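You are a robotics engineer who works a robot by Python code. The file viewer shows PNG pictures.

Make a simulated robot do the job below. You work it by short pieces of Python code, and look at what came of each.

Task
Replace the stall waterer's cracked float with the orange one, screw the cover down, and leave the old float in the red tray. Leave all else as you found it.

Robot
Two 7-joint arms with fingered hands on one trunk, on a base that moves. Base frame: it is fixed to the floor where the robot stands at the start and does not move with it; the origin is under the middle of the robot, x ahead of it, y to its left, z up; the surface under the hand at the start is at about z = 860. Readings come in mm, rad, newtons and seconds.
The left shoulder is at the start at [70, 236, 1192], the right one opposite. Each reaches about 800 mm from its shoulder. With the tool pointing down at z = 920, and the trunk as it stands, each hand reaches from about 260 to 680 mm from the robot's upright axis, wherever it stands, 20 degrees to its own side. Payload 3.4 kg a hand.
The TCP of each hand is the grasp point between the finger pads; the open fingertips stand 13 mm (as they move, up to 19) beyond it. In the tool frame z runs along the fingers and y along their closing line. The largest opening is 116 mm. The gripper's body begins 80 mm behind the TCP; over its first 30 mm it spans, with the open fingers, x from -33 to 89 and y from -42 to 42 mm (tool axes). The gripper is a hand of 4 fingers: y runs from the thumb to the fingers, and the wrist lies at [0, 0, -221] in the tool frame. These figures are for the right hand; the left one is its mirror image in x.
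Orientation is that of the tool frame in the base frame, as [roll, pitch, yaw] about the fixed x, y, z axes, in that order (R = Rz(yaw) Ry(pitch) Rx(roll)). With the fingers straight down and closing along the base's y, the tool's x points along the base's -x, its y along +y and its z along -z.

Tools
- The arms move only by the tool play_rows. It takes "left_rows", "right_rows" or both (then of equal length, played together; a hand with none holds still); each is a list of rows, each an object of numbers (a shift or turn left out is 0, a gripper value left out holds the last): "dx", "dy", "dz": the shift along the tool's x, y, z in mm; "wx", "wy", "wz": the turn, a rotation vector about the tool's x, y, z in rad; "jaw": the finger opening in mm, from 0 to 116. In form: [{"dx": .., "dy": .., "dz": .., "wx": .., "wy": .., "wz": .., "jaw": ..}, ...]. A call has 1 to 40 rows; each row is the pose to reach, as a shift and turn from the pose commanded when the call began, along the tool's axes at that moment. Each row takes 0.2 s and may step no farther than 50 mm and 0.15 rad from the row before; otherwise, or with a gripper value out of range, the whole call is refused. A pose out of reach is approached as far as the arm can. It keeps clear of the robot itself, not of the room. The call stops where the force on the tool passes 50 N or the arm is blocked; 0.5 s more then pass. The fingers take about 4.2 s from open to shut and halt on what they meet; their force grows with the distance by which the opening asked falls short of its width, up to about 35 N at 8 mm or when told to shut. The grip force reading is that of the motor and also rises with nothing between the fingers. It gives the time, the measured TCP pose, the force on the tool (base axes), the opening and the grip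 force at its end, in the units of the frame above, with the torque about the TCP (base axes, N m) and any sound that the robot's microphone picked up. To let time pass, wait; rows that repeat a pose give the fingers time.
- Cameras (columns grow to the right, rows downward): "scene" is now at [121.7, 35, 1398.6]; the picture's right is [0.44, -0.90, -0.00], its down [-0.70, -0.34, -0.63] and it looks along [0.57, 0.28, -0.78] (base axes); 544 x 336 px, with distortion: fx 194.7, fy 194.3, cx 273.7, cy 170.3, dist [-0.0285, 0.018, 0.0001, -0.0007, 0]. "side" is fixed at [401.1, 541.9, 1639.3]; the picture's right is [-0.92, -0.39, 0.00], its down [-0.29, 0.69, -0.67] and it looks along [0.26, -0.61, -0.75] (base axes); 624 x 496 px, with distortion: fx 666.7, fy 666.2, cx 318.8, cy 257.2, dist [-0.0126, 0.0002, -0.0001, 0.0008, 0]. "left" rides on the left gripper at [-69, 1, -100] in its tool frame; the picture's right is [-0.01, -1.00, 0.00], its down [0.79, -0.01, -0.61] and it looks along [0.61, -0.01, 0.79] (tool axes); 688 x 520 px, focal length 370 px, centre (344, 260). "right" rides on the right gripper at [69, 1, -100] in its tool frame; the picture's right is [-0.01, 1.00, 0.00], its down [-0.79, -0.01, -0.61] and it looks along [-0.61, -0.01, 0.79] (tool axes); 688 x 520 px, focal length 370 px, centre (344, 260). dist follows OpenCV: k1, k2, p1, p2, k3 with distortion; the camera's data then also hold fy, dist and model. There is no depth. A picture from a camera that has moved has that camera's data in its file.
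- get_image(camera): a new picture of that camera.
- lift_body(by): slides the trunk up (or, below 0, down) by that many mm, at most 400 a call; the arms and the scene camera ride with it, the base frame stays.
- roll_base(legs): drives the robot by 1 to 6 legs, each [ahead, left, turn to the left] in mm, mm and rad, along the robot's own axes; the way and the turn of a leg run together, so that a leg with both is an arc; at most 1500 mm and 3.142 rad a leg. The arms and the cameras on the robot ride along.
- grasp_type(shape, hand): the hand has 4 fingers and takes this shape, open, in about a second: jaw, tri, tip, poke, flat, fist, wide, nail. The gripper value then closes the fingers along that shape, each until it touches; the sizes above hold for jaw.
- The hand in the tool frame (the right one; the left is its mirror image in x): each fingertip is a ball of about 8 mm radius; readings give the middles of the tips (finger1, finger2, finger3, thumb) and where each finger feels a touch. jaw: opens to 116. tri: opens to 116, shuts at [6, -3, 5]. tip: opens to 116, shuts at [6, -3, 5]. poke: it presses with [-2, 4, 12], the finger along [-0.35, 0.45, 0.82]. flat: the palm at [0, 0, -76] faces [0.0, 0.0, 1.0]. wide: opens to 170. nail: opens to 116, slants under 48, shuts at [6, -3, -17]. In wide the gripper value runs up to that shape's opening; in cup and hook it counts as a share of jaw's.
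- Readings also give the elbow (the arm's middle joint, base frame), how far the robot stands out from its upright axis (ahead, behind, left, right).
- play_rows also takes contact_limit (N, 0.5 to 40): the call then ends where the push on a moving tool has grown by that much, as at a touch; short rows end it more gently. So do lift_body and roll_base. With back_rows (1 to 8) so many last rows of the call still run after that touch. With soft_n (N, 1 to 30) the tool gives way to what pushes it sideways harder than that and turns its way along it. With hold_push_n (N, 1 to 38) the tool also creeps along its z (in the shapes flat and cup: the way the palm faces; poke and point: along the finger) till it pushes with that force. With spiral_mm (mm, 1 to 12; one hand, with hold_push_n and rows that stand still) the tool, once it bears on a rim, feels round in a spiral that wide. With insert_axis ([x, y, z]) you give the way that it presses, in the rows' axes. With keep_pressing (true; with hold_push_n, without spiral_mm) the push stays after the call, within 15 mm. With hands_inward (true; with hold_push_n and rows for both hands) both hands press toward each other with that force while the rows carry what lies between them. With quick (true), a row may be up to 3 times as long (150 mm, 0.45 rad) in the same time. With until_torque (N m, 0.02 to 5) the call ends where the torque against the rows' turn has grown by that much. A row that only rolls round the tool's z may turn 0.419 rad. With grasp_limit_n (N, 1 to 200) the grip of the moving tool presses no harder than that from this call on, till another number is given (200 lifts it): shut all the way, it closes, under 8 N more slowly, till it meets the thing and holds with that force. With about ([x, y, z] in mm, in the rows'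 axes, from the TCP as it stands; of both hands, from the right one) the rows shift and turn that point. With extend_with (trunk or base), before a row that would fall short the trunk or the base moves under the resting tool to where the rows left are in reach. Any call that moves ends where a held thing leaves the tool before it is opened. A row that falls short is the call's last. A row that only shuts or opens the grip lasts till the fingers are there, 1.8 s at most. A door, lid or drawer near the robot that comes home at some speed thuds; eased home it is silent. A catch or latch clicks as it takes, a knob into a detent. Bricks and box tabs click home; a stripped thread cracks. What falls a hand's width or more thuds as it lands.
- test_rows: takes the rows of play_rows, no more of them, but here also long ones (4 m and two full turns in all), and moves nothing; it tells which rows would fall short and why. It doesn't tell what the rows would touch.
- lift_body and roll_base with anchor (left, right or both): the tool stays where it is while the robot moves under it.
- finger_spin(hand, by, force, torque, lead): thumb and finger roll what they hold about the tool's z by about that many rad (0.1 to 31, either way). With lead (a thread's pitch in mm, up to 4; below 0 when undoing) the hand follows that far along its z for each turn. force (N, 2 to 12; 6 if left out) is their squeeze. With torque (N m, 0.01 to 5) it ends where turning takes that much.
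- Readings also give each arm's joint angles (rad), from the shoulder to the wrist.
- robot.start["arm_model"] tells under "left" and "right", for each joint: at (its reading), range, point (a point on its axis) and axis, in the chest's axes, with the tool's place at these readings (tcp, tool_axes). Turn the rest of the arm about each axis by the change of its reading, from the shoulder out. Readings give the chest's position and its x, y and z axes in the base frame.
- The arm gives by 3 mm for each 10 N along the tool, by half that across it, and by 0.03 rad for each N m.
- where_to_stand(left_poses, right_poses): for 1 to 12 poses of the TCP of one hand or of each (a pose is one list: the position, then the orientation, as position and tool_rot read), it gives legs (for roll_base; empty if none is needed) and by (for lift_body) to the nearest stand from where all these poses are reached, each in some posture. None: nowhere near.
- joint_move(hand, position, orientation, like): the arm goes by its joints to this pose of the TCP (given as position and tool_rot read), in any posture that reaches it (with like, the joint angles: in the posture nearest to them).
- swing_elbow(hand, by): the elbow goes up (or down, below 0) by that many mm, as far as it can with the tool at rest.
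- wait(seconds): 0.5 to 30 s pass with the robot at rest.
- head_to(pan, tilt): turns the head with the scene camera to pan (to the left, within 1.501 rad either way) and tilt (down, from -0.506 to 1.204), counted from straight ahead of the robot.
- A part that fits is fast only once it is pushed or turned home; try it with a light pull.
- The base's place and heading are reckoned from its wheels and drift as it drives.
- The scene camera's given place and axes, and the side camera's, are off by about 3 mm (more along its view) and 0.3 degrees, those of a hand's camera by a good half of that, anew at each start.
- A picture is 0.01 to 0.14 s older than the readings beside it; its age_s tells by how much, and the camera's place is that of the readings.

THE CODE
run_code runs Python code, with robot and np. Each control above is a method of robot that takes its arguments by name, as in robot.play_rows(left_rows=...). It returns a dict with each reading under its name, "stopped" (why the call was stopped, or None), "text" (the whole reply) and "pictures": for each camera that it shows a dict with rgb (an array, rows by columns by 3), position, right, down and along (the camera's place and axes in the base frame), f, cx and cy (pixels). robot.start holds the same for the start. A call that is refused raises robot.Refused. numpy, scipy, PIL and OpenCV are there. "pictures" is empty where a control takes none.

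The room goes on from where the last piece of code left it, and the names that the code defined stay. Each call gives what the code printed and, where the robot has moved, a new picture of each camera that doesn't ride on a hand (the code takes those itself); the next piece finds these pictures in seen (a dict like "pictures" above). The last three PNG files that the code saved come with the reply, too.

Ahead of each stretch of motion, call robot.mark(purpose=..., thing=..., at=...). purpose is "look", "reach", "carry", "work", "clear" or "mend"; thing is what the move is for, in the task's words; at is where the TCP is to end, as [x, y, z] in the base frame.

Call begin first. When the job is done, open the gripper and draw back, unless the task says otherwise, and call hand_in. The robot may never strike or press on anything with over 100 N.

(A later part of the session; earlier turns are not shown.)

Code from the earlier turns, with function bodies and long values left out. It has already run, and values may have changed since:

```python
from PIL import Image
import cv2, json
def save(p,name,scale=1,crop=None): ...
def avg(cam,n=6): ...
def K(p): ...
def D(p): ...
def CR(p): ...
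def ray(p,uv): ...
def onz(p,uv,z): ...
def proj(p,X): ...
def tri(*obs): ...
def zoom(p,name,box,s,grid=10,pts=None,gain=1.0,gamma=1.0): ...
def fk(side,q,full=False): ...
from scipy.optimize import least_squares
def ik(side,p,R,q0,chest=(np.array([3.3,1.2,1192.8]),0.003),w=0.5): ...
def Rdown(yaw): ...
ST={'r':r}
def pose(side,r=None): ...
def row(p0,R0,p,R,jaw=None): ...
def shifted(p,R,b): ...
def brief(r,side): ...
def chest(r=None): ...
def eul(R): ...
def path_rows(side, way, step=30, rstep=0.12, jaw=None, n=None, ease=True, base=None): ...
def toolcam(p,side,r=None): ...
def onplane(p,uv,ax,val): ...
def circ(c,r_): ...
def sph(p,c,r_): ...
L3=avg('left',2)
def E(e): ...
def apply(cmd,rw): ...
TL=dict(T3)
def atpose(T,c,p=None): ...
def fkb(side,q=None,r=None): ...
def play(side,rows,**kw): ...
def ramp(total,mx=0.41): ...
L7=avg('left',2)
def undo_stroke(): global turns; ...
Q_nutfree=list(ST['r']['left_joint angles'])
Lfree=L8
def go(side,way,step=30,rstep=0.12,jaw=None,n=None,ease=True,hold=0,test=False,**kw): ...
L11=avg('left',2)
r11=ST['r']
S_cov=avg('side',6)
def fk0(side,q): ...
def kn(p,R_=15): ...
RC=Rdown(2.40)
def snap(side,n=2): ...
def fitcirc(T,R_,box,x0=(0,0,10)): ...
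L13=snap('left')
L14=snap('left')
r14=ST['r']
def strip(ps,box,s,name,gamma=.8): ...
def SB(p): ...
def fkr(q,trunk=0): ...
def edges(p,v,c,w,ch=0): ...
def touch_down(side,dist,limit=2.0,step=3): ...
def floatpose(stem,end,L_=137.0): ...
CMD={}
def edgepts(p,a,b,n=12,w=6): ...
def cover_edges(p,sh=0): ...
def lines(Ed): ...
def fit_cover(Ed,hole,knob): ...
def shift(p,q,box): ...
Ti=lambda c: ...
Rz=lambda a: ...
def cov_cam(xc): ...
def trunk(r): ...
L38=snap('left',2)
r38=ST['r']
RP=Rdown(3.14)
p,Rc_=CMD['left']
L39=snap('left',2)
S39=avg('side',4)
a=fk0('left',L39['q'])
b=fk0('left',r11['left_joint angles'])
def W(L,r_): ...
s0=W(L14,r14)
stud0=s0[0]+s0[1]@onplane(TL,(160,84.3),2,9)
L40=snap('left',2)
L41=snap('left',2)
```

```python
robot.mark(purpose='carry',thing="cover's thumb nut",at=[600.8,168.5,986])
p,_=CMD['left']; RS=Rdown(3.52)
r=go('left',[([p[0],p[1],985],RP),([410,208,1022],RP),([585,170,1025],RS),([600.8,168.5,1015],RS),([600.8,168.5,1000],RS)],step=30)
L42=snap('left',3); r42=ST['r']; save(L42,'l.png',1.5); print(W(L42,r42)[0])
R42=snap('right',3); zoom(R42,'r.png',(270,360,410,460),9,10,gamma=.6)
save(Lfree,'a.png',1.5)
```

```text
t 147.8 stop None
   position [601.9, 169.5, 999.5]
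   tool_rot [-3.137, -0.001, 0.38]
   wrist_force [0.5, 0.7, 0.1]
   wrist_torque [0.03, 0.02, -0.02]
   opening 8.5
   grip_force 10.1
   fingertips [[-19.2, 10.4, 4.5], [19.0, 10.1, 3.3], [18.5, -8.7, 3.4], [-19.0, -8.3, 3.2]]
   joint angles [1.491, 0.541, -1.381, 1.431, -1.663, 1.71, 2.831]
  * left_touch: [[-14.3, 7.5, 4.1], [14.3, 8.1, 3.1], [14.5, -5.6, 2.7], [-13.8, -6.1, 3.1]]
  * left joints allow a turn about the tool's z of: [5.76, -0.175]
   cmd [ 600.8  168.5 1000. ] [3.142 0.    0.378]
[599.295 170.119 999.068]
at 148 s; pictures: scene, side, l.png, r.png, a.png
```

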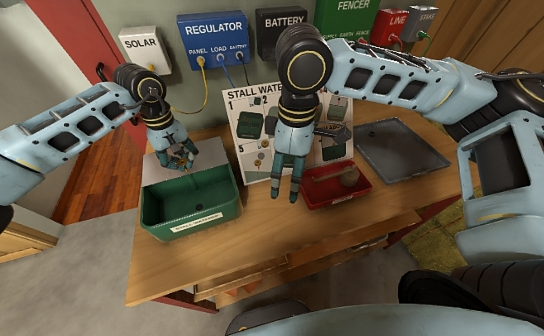

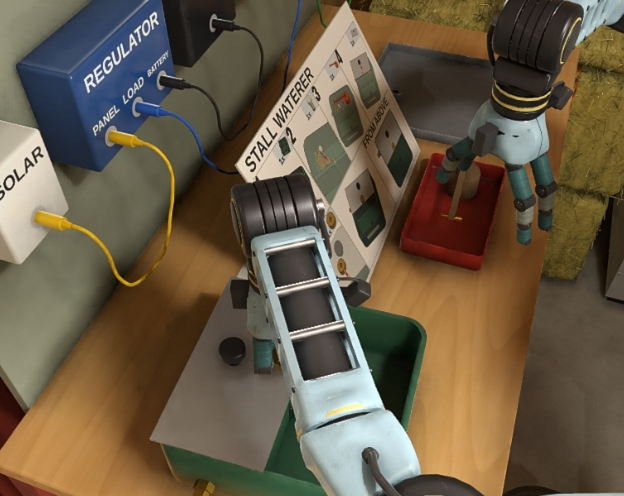

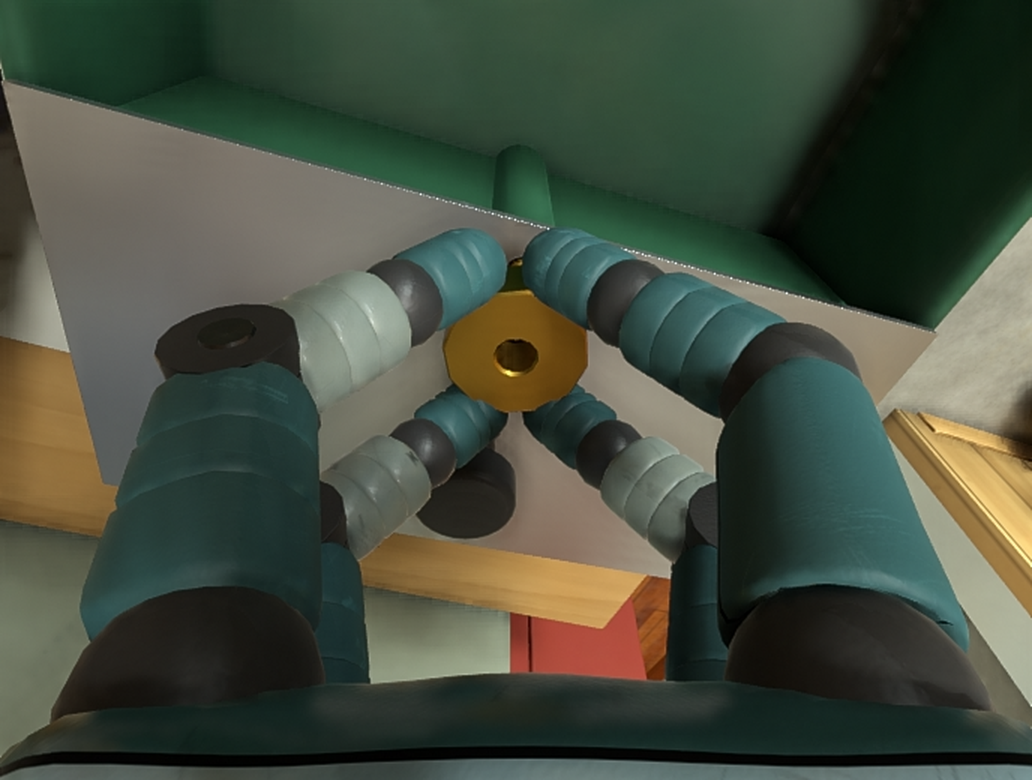

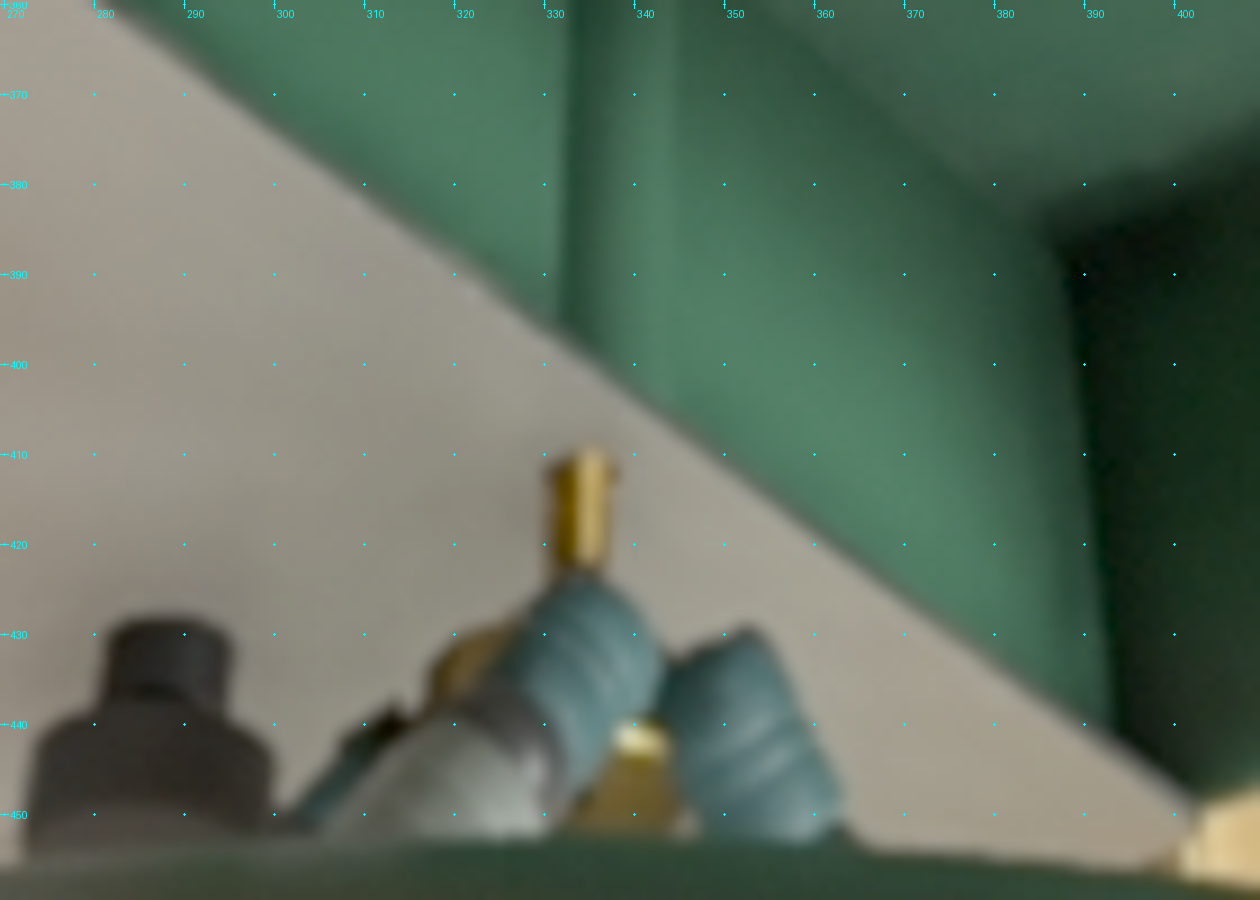

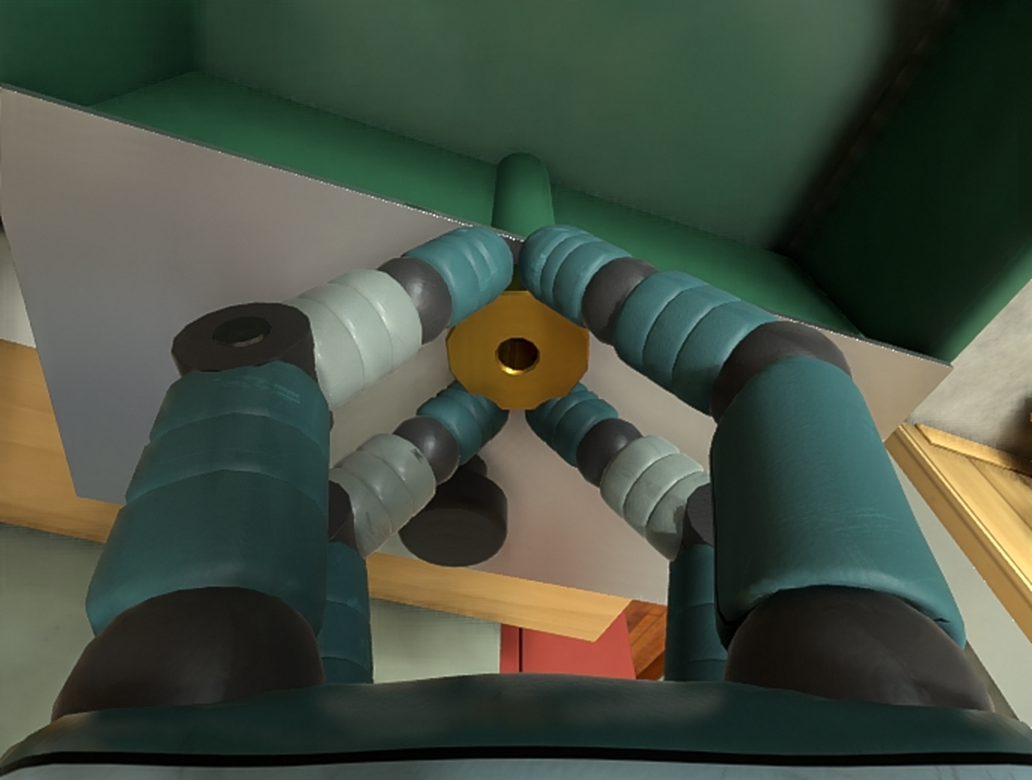

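```python
def segs(p,spec): return {k:np.vstack([edgepts(p,np.array(a)/1.5,np.array(b)/1.5,6,4) for a,b in v]) for k,v in spec.items()}
sp42={'front':[((20,84),(380,181)),((660,258),(920,327))],'A':[((30,178),(98,462))],'B':[((928,340),(884,396))],'back':[((392,531),(430,538)),((510,551),(660,577))]}
spfr={'front':[((20,92),(380,197)),((680,285),(935,358))],'A':[((12,250),(72,482))],'B':[((945,370),(890,436))],'back':[((375,555),(420,562)),((500,575),(660,602))]}
sp7={'front':[((20,102),(360,200)),((880,350),(955,372))],'A':[((10,300),(60,495))],'B':[((965,385),(890,466))],'back':[((378,572),(405,576)),((520,594),(660,616))]}
def reg(p,spec,q,holeuv,zn,name=None):
    Ed=segs(p,spec); R_=fk0('left',q)[1]; Tq=atpose(TL,(np.zeros(3),R_))
    def f(x):
        out=[];Rr_=Rz(x[3])
        for k,v in Ed.items():
            X=(np.array([onz(Tq,u,x[2]) for u in v])-[x[0],x[1],0])@Rr_
            out+=list({'front':X[:,0]+14,'back':X[:,0]-120,'A':X[:,1]+123,'B':X[:,1]-123}[k])
        return out
    s=least_squares(f,[0,0,-30,0.117],loss='soft_l1',f_scale=.3)
    n=R_@onplane(TL,holeuv,2,zn)
    print(s.x,np.percentile(np.abs(s.fun),[50,90]),'nut-origin',(n-s.x[:3]))
    if name: zoom(p,name,(0,0,688,440),2,0,pts=np.vstack(list(Ed.values())))
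reg(L7,sp7,[1.52,0.553,-1.459,1.436,-1.623,1.639,2.848],(346.4,233),0)
reg(Lfree,spfr,Q_nutfree,(344.4,236.2),-0.5)
reg(L42,sp42,L42['q'],(343.5,237.5),-1.2,'a.png')
strip([L7,Lfree,L42],(285,160,405,285),4,'b.png')
```

```text
[ -1.545  -0.951 -19.797   0.117] [0.137 0.791] nut-origin [ 0.115  0.423 19.792]
[ -0.822  -1.017 -26.809   0.118] [0.183 0.462] nut-origin [ 0.491  0.257 27.309]
[ -1.914  -0.255 -37.688   0.124] [0.162 0.318] nut-origin [ 1.72  -0.76  38.883]
at 148 s; pictures: a.png, b.png
```

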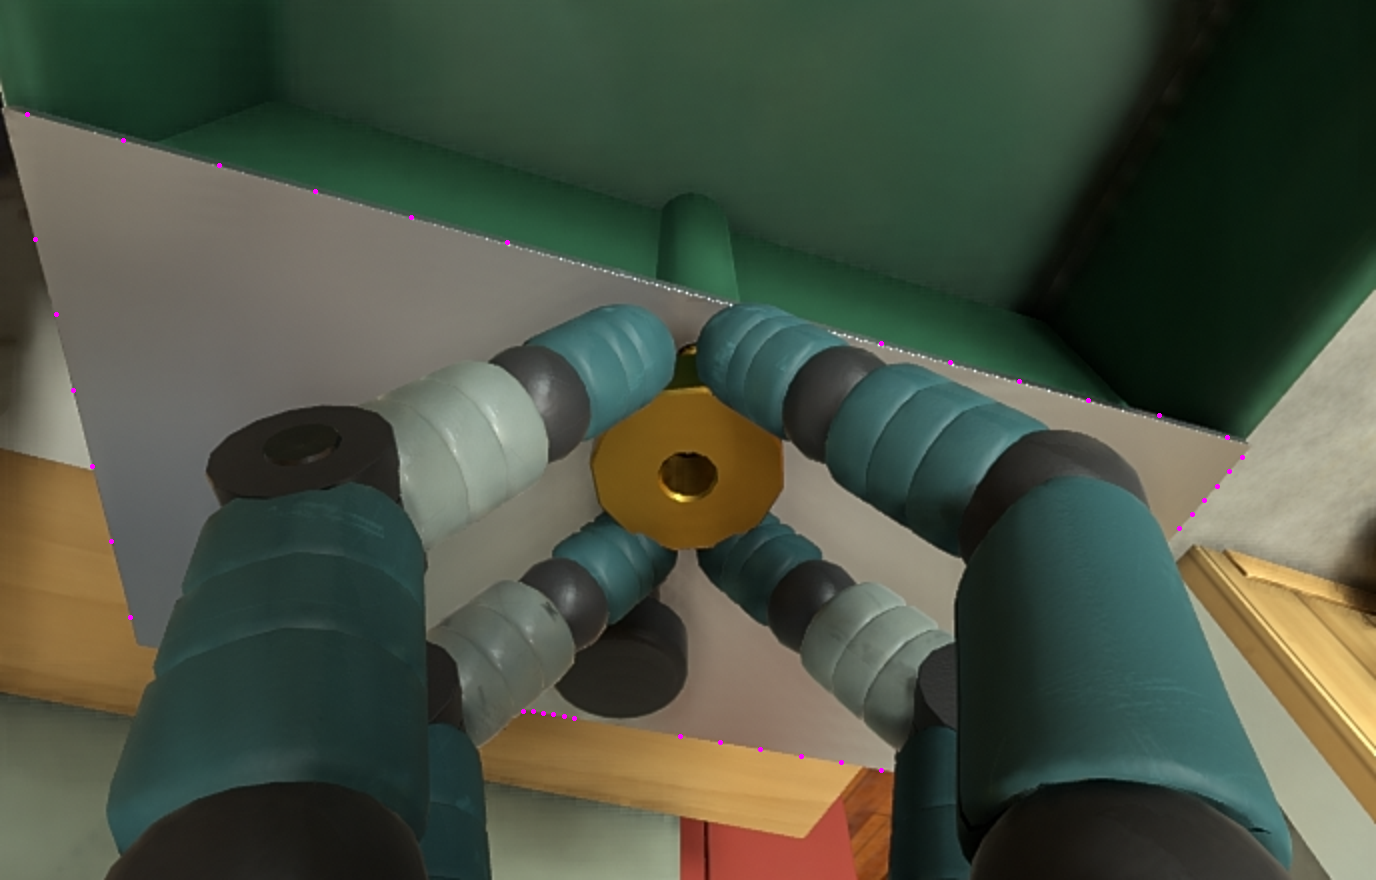

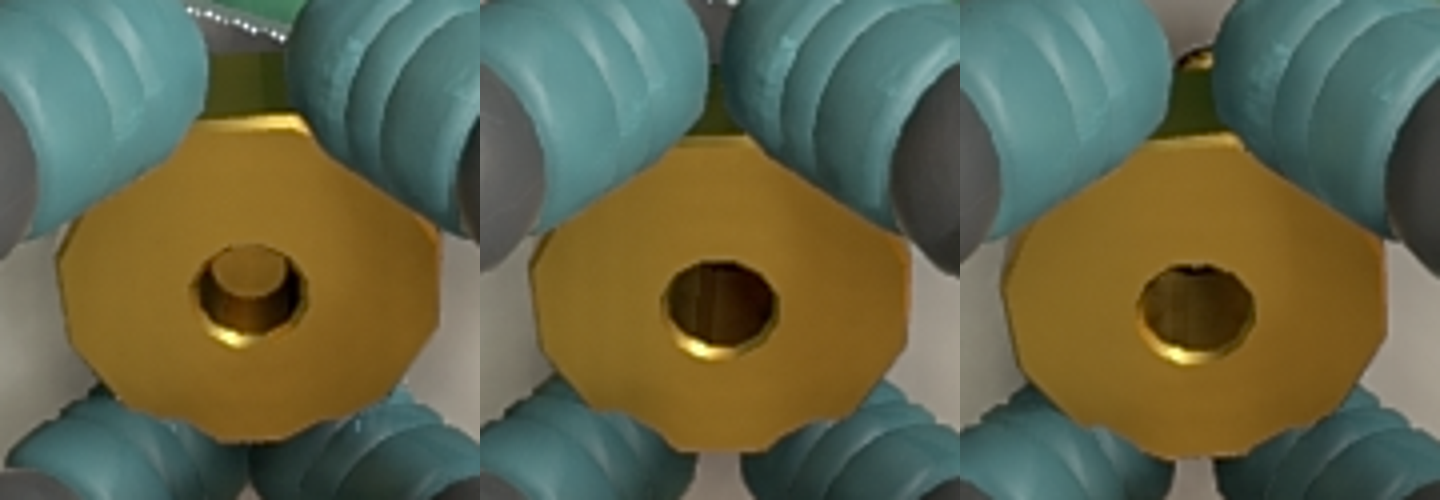

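```python
p,Rs_=CMD['left']
rows=[row(p,Rs_,p+np.array([-1.4*f,1.1*f,-d]),Rs_) for f,d in ((.7,1),(1,2.5),(1,4.5),(1,6.5),(1,9),(1,11.5),(1,13.5),(1,15.5),(1,17),(1,18.5))]
r=play('left',rows,contact_limit=3)
L43=snap('left',3); r43=ST['r']; save(L43,'l.png',1.5); print(W(L43,r43)[0]); strip([Lfree,L42,L43],(285,160,405,285),4,'b.png',.6)
```

```text
t 150.5 stop stopped in row 10 (left hand): the force on the tool changed by as much as was asked; the commanded pose now lies on the row's line, as far along as the tool got
   position [600.7, 169.6, 983.9]
   tool_rot [-3.139, -0.003, 0.38]
   wrist_force [-1.0, -0.3, -0.3]
   wrist_torque [0.02, 0.04, 0.01]
   opening 8.6
   grip_force 10.1
   fingertips [[-18.6, 9.7, 2.4], [19.0, 10.1, 3.3], [18.5, -8.7, 3.4], [-19.0, -8.3, 3.2]]
   joint angles [1.464, 0.553, -1.391, 1.447, -1.681, 1.681, 2.833]
  * left_touch: [[-14.4, 5.9, 3.7], [15.1, 8.4, 3.3], [13.8, -6.4, 3.6], [-13.7, -5.6, 3.0]]
  * left joints allow a turn about the tool's z of: [5.76, -0.175]
  * stopped in row 10 (left hand): the force on the tool changed by as much as was asked; the commanded pose now lies on the row's line, as far along as the tool got
   cmd [600.7 169.6 983.9] [-3.139 -0.003  0.38 ]
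[598.046 171.459 986.797]
at 150 s; pictures: scene, side, l.png, b.png
```

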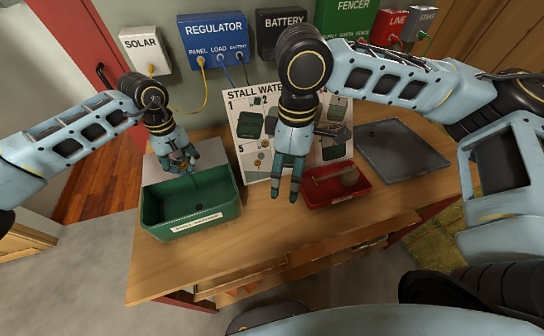

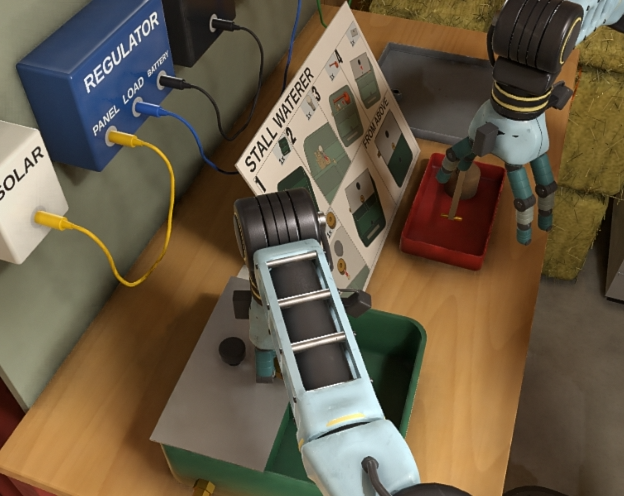

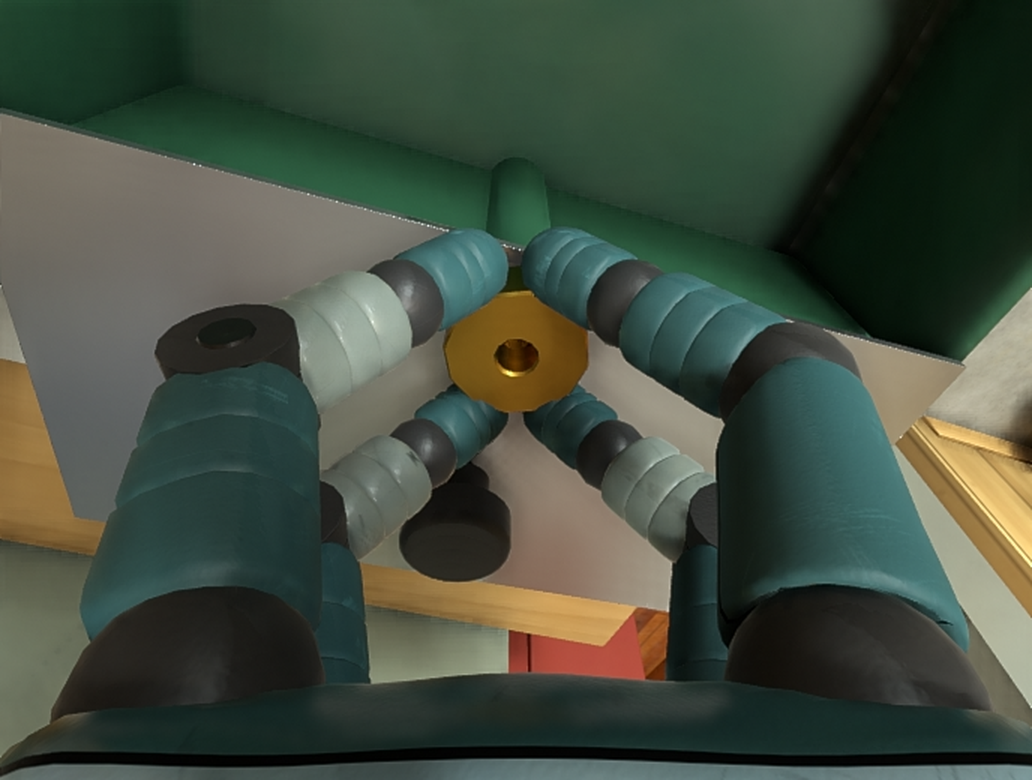

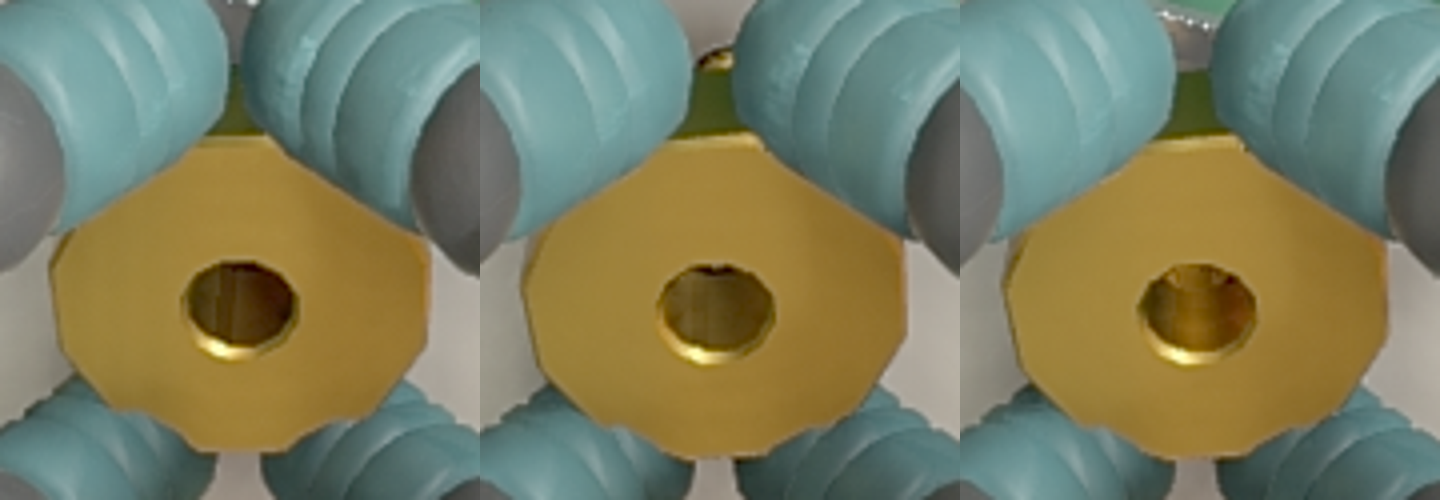

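```python
CMD['left']=(np.array([599.4,169.6,984.2]),RS)
robot.mark(purpose='work',thing="cover's thumb nut",at=[599.4,169.6,979])
rows=[dict(wz=float(a),dz=float(0.8*min(1,a/0.6)+1.25*a/6.283)) for a in ramp(5.6)]
r=play('left',rows,until_torque=0.25)
L44=snap('left',3); r44=ST['r']; print(W(L44,r44)[0]); strip([L43,L44],(285,160,405,285),6,'b.png',.6)
```

```text
t 154.0 stop None
   position [598.7, 169.6, 982.7]
   tool_rot [3.136, -0.001, 1.056]
   wrist_force [2.3, -0.6, 2.7]
   wrist_torque [-0.04, -0.05, 0.06]
   opening 8.5
   grip_force 10.0
   fingertips [[-18.6, 9.7, 2.4], [19.0, 10.1, 3.3], [18.5, -8.7, 3.4], [-19.0, -8.3, 3.2]]
   joint angles [1.515, 0.567, -1.466, 1.457, -1.63, 1.634, -2.768]
  * left_touch: [[-14.2, 7.0, 3.4], [14.4, 8.6, 3.3], [14.6, -5.8, 2.9], [-14.4, -6.4, 3.4]]
  * left joints allow a turn about the tool's z of: [0.175, -5.76]
   cmd [599.4   169.6   982.286] [3.142 0.    1.062]
[597.242 171.885 986.123]
at 154 s; pictures: scene, side, b.png
```

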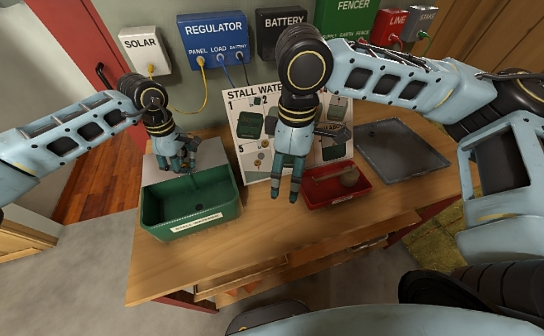

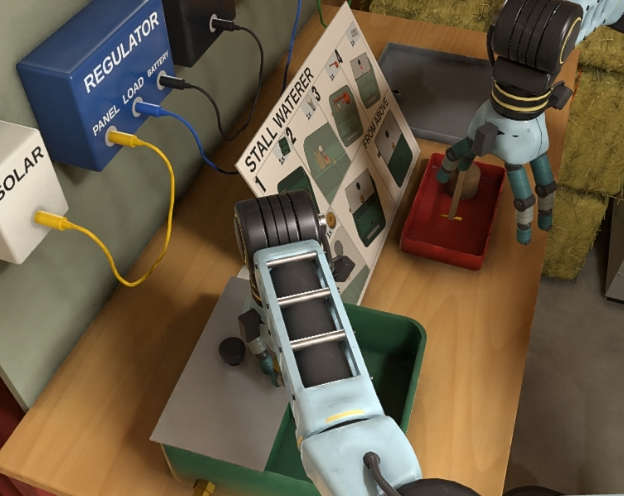

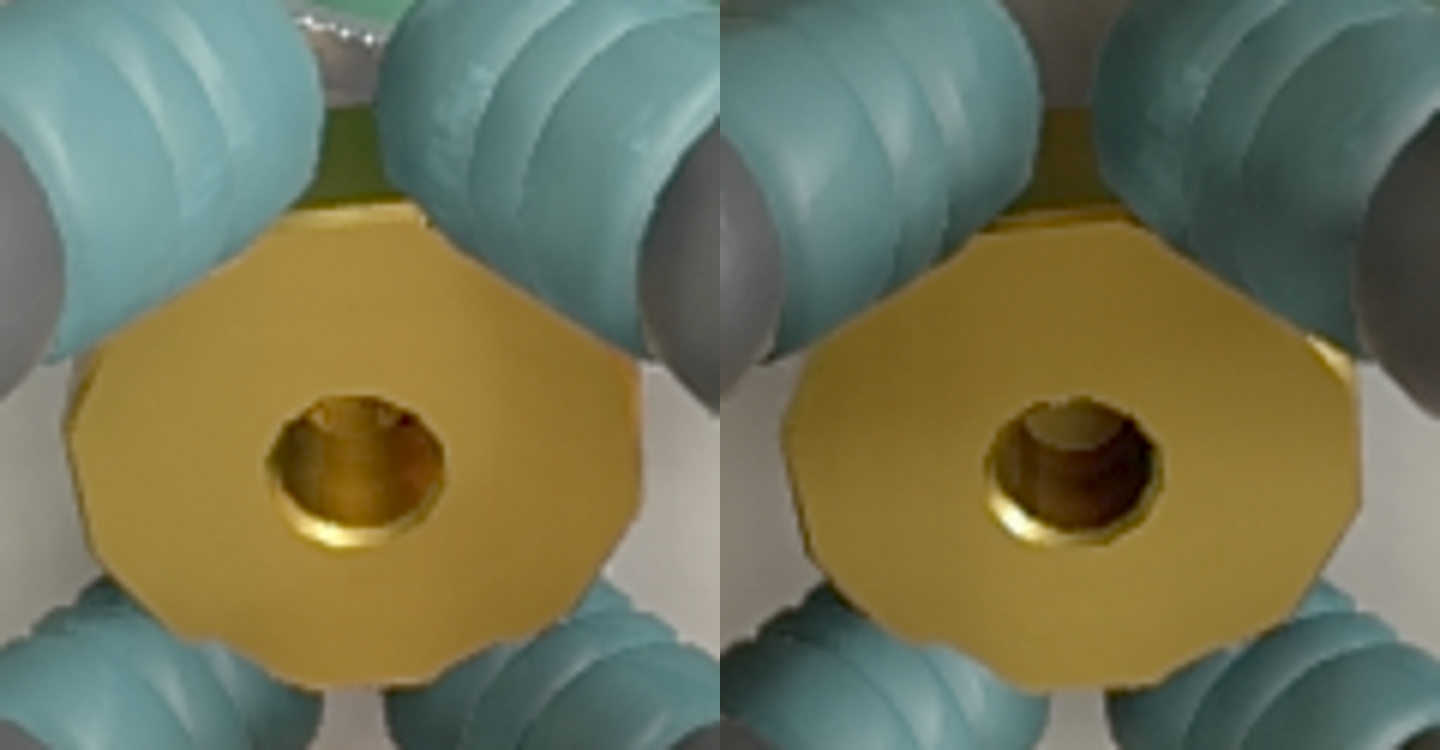

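```python
done=5.6/6.283
def screw_stroke(grip=10,tq=0.22):
    global done
    p0,R0=CMD['left']; d=R0.T@(np.array([599.6,169.6,984.0-1.25*done])-p0)
    b=dict(dx=float(d[0]),dy=float(d[1]),dz=float(d[2]))
    rows=[dict(jaw=21)]+[dict(b,wz=float(a),jaw=21) for a in ramp(-5.6)]; rows.append(dict(rows[-1],jaw=0))
    r=play('left',rows,grasp_limit_n=grip)
    assert not r['stopped']
    c0=CMD['left']; q0=r['left_joint angles'][6]
    r=play('left',[dict(wz=float(a),dz=float(1.25*a/6.283)) for a in ramp(5.6)],until_torque=tq)
    a=q0-r['left_joint angles'][6]; done+=a/6.283
    if r['stopped']: CMD['left']=apply(c0,dict(wz=a,dz=1.25*a/6.283))
    print('turns done',done); return r
ims=[L44]
for i in range(3):
    r=screw_stroke(); ims.append(snap('left',2))
    if r['stopped']: break
strip(ims,(295,180,395,285),4,'b.png',.6)
```

```text
t 160.0 stop None
   position [599.3, 170.3, 982.4]
   tool_rot [-3.139, -0.006, 0.375]
   wrist_force [1.4, -1.6, 0.5]
   wrist_torque [-0.02, -0.01, -0.04]
   opening 9.4
   grip_force 7.5
   fingertips [[-18.7, 12.6, 4.2], [18.8, 10.6, 4.2], [18.7, -10.1, 4.6], [-18.8, -10.7, 5.0]]
   joint angles [1.459, 0.555, -1.388, 1.456, -1.689, 1.681, 2.834]
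  * left_touch: [[-14.5, 9.3, 4.4], [13.2, 8.6, 4.4], [14.2, -7.5, 4.3], [-14.1, -6.4, 3.7]]
  * left joints allow a turn about the tool's z of: [5.76, -0.175]
   cmd [599.6   169.6   982.886] [3.142 0.    0.378]
t 163.5 stop None
   position [600.9, 169.3, 981.3]
   tool_rot [3.14, -0.001, 1.055]
   wrist_force [2.3, -0.1, -0.6]
   wrist_torque [-0.02, -0.02, 0.05]
   opening 6.8
   grip_force 9.7
   fingertips [[-18.5, 10.9, 4.1], [18.4, 9.4, 3.7], [18.4, -9.5, 2.4], [-19.8, -9.0, 3.8]]
   joint angles [1.538, 0.567, -1.497, 1.456, -1.609, 1.62, -2.766]
  * left_touch: [[-14.2, 8.5, 4.0], [13.3, 5.9, 4.2], [13.6, -5.2, 3.9], [-15.0, -6.1, 3.3]]
  * left joints allow a turn about the tool's z of: [0.175, -5.76]
   cmd [599.6   169.6   981.772] [3.142 0.    1.062]
turns done 1.7825879356995065
t 169.2 stop None
   position [599.9, 169.9, 982.9]
   tool_rot [-3.138, 0.002, 0.377]
   wrist_force [-0.4, 0.0, 0.1]
   wrist_torque [0.01, 0.02, 0.02]
   opening 5.1
   grip_force 6.8
   fingertips [[-19.9, 11.7, 3.9], [18.8, 13.1, 4.2], [19.3, -9.8, 4.2], [-18.9, -7.0, 4.4]]
   joint angles [1.456, 0.555, -1.384, 1.45, -1.686, 1.686, 2.831]
  * left_touch: [[-14.2, 7.0, 3.4], [13.0, 11.5, 4.3], [14.2, -7.2, 4.1], [-14.8, -3.7, 3.8]]
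  * left joints allow a turn about the tool's z of: [5.76, -0.175]
   cmd [599.6   169.6   981.772] [3.142 0.    0.378]
t 172.7 stop None
   position [599.0, 169.2, 981.4]
   tool_rot [-3.141, 0.002, 1.056]
   wrist_force [1.2, -3.6, -0.3]
   wrist_torque [0.01, 0.0, 0.06]
   opening 5.4
   grip_force 10.0
   fingertips [[-18.8, 9.2, 3.5], [18.1, 11.9, 3.1], [19.3, -9.8, 4.2], [-18.4, -6.5, 3.0]]
   joint angles [1.52, 0.565, -1.482, 1.454, -1.621, 1.623, -2.768]
  * left_touch: [[-14.1, 5.7, 3.9], [14.6, 8.6, 3.6], [14.1, -7.6, 4.4], [-15.3, -3.4, 2.4]]
  * left joints allow a turn about the tool's z of: [0.175, -5.76]
   cmd [599.6   169.6   980.658] [3.142 0.    1.062]
turns done 2.6737227439121436
t 178.5 stop None
   position [599.1, 169.1, 981.4]
   tool_rot [-3.137, 0.001, 0.373]
   wrist_force [-0.1, -2.0, -1.0]
   wrist_torque [0.01, -0.02, 0.02]
   opening 7.6
   grip_force 9.3
   fingertips [[-18.8, 10.0, 3.7], [19.3, 12.2, 4.2], [19.3, -11.9, 3.7], [-19.1, -7.1, 2.9]]
   joint angles [1.468, 0.555, -1.405, 1.449, -1.676, 1.672, 2.829]
  * left_touch: [[-13.2, 7.3, 3.9], [13.9, 8.7, 3.5], [13.9, -8.3, 3.9], [-14.2, -6.6, 3.5]]
  * left joints allow a turn about the tool's z of: [5.76, -0.175]
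   cmd [599.6   169.6   980.658] [3.142 0.    0.378]
t 182.1 stop None
   position [600.9, 168.7, 978.5]
   tool_rot [-3.141, 0.001, 1.059]
   wrist_force [4.2, -2.8, -0.2]
   wrist_torque [-0.01, -0.02, 0.04]
   opening 6.9
   grip_force 9.3
   fingertips [[-18.5, 9.1, 2.9], [19.1, 9.4, 4.3], [19.0, -10.9, 3.5], [-19.6, -5.2, 1.9]]
   joint angles [1.515, 0.562, -1.475, 1.452, -1.628, 1.628, -2.765]
  * left_touch: [[-13.4, 5.7, 2.8], [15.1, 6.0, 4.4], [13.8, -9.0, 4.0], [-15.5, -4.0, 0.7]]
  * left joints allow a turn about the tool's z of: [0.175, -5.76]
   cmd [599.6   169.6   979.544] [3.142 0.    1.062]
turns done 3.5640617539392005
at 182 s; pictures: scene, side, b.png
```

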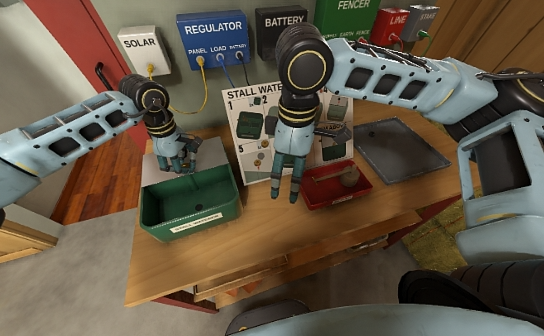

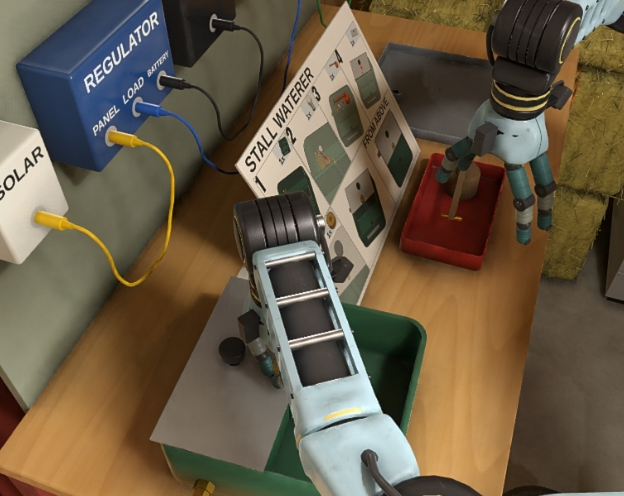

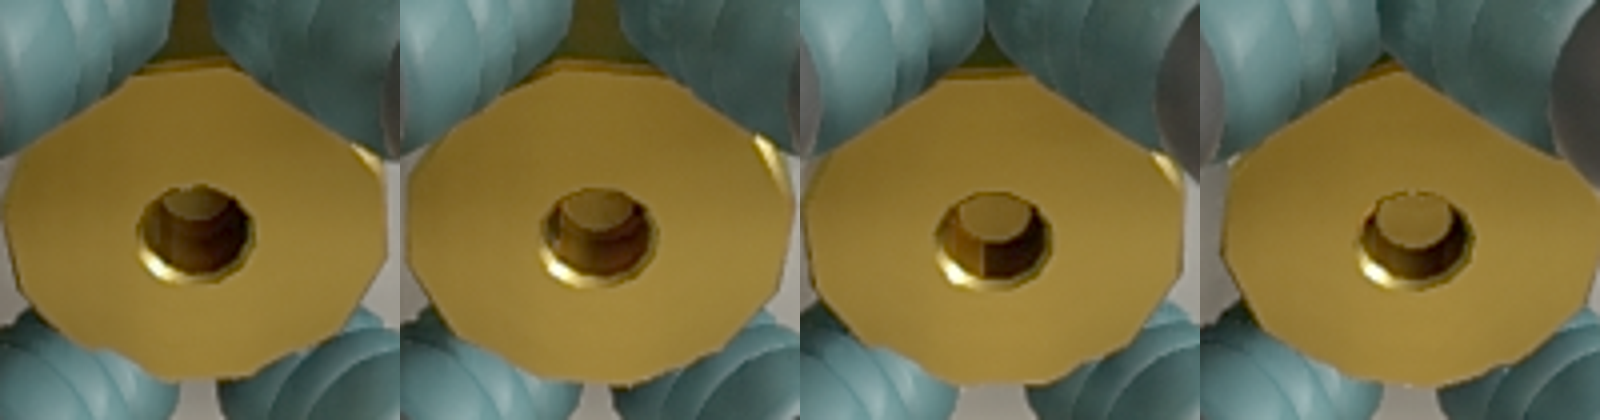

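```python
p0,R0=CMD['left']; d=R0.T@(np.array([600.2,169.1,979.4])-p0)
b=dict(dx=float(d[0]),dy=float(d[1]),dz=float(d[2]))
rows=[dict(jaw=21)]+[dict(b,wz=float(a),jaw=21) for a in ramp(-5.6)]; rows.append(dict(rows[-1],jaw=0))
r=play('left',rows,grasp_limit_n=16)
L50=snap('left',2); c50=CMD['left']; q0=r['left_joint angles'][6]
r=play('left',[dict(wz=float(a),dz=float(1.25*a/6.283)) for a in ramp(5.5,0.2)],until_torque=0.25)
a=q0-r['left_joint angles'][6]; print('turned',a,done+a/6.283)
L51=snap('left',2); strip([L3,L50,L51],(290,180,400,285),5,'b.png',.6)
```

```text
t 188.3 stop None
   position [600.3, 169.3, 980.1]
   tool_rot [-3.136, -0.002, 0.382]
   wrist_force [1.3, -0.1, 0.5]
   wrist_torque [0.01, -0.06, 0.03]
   opening 2.5
   grip_force 16.3
   fingertips [[-18.2, 9.8, 4.7], [18.5, 8.5, 4.3], [18.6, -8.1, 2.6], [-20.2, -5.8, 3.1]]
   joint angles [1.422, 0.546, -1.344, 1.447, -1.721, 1.705, 2.831]
  * left_touch: [[-14.8, 7.0, 3.6], [14.3, 6.3, 3.8], [15.4, -5.5, 3.1], [-16.1, -2.6, 2.5]]
  * left joints allow a turn about the tool's z of: [5.76, -0.175]
   cmd [600.2 169.1 979.4] [3.142 0.    0.378]
t 194.0 stop stopped in row 26 (left hand): the torque grew by the amount asked; the commanded pose is now the measured one
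   position [601.8, 171.3, 980.5]
   tool_rot [3.141, 0.003, 1.958]
   wrist_force [2.1, 0.3, 0.5]
   wrist_torque [-0.03, -0.02, 0.03]
   opening 0.0
   grip_force 15.7
   fingertips [[-19.2, 11.4, 5.5], [18.8, -1.4, -0.2], [18.6, -8.5, 4.3], [-21.7, 2.0, 0.6]]
   joint angles [1.492, 0.565, -1.442, 1.449, -1.651, 1.642, -1.874]
  * left_touch: [-, [16.2, 0.5, 0.5], -, -]
  * left joints allow a turn about the tool's z of: [1.047, -4.887]
  * stopped in row 26 (left hand): the torque grew by the amount asked; the commanded pose is now the measured one
   cmd [601.8 171.3 980.5] [3.141 0.003 1.958]
turned 4.705 4.312907846570109
at 194 s; pictures: scene, side, b.png
```

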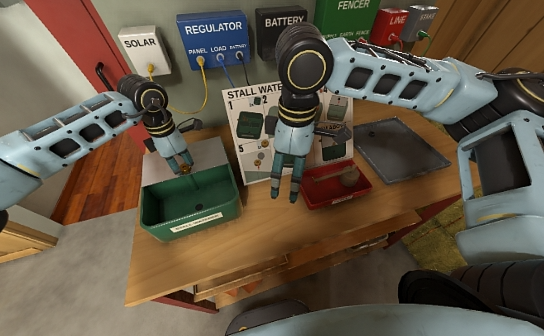

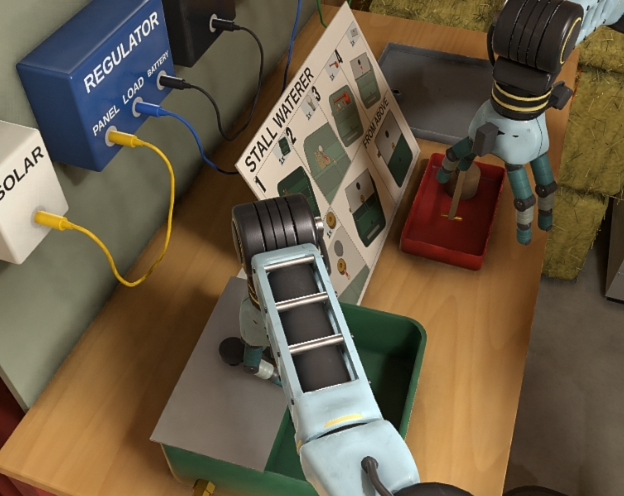

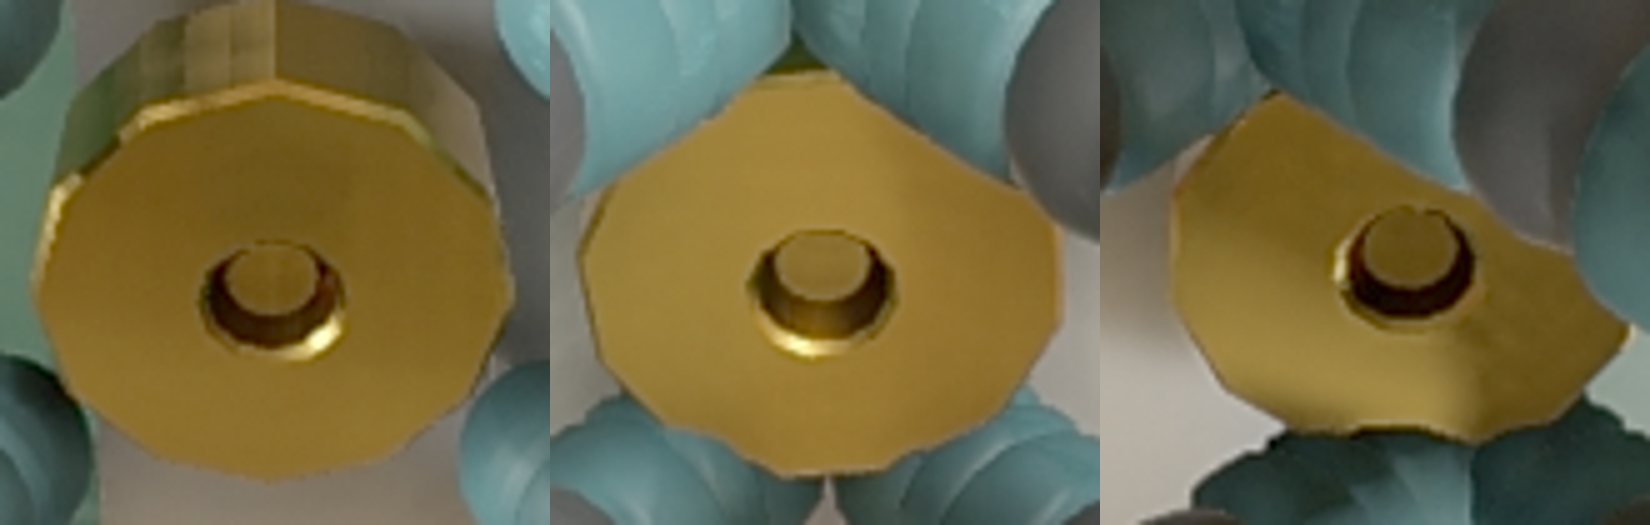

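```python
r=play('left',[dict(jaw=27)])
L52=snap('left',4); r52=ST['r']; save(L52,'l.png',1.5)
zoom(L52,'a.png',(290,170,410,285),9,10,gamma=.6)
def bore(p,u,v): 
    M=np.float32([[12,0,-12*(u-20)],[0,12,-12*(v-18)]]); return cv2.warpAffine((255*(p['rgb']/255.)**.55).astype(np.uint8),M,(480,432),flags=cv2.INTER_CUBIC)
Image.fromarray(np.hstack([bore(L3,344,239.3),bore(L50,344,238),bore(L51,350.5,233)])).save('b.png')
```

```text
t 196.1 stop None
   position [601.7, 172.9, 978.1]
   tool_rot [3.141, 0.003, 1.959]
   wrist_force [0.4, 0.1, 0.0]
   wrist_torque [0.01, -0.03, 0.01]
   opening 26.1
   grip_force 0.0
   fingertips [[-19.6, 21.2, 3.5], [19.3, 21.9, 4.3], [18.6, -21.8, 4.5], [-19.2, -22.1, 4.9]]
   joint angles [1.491, 0.562, -1.443, 1.447, -1.653, 1.642, -1.873]
  * left_mean force: [0.72, 0.1, 0.09]
  * left joints allow a turn about the tool's z of: [1.047, -4.887]
   cmd [601.8 171.3 980.5] [3.141 0.003 1.958]
at 196 s; pictures: scene, side, l.png, a.png, b.png
```

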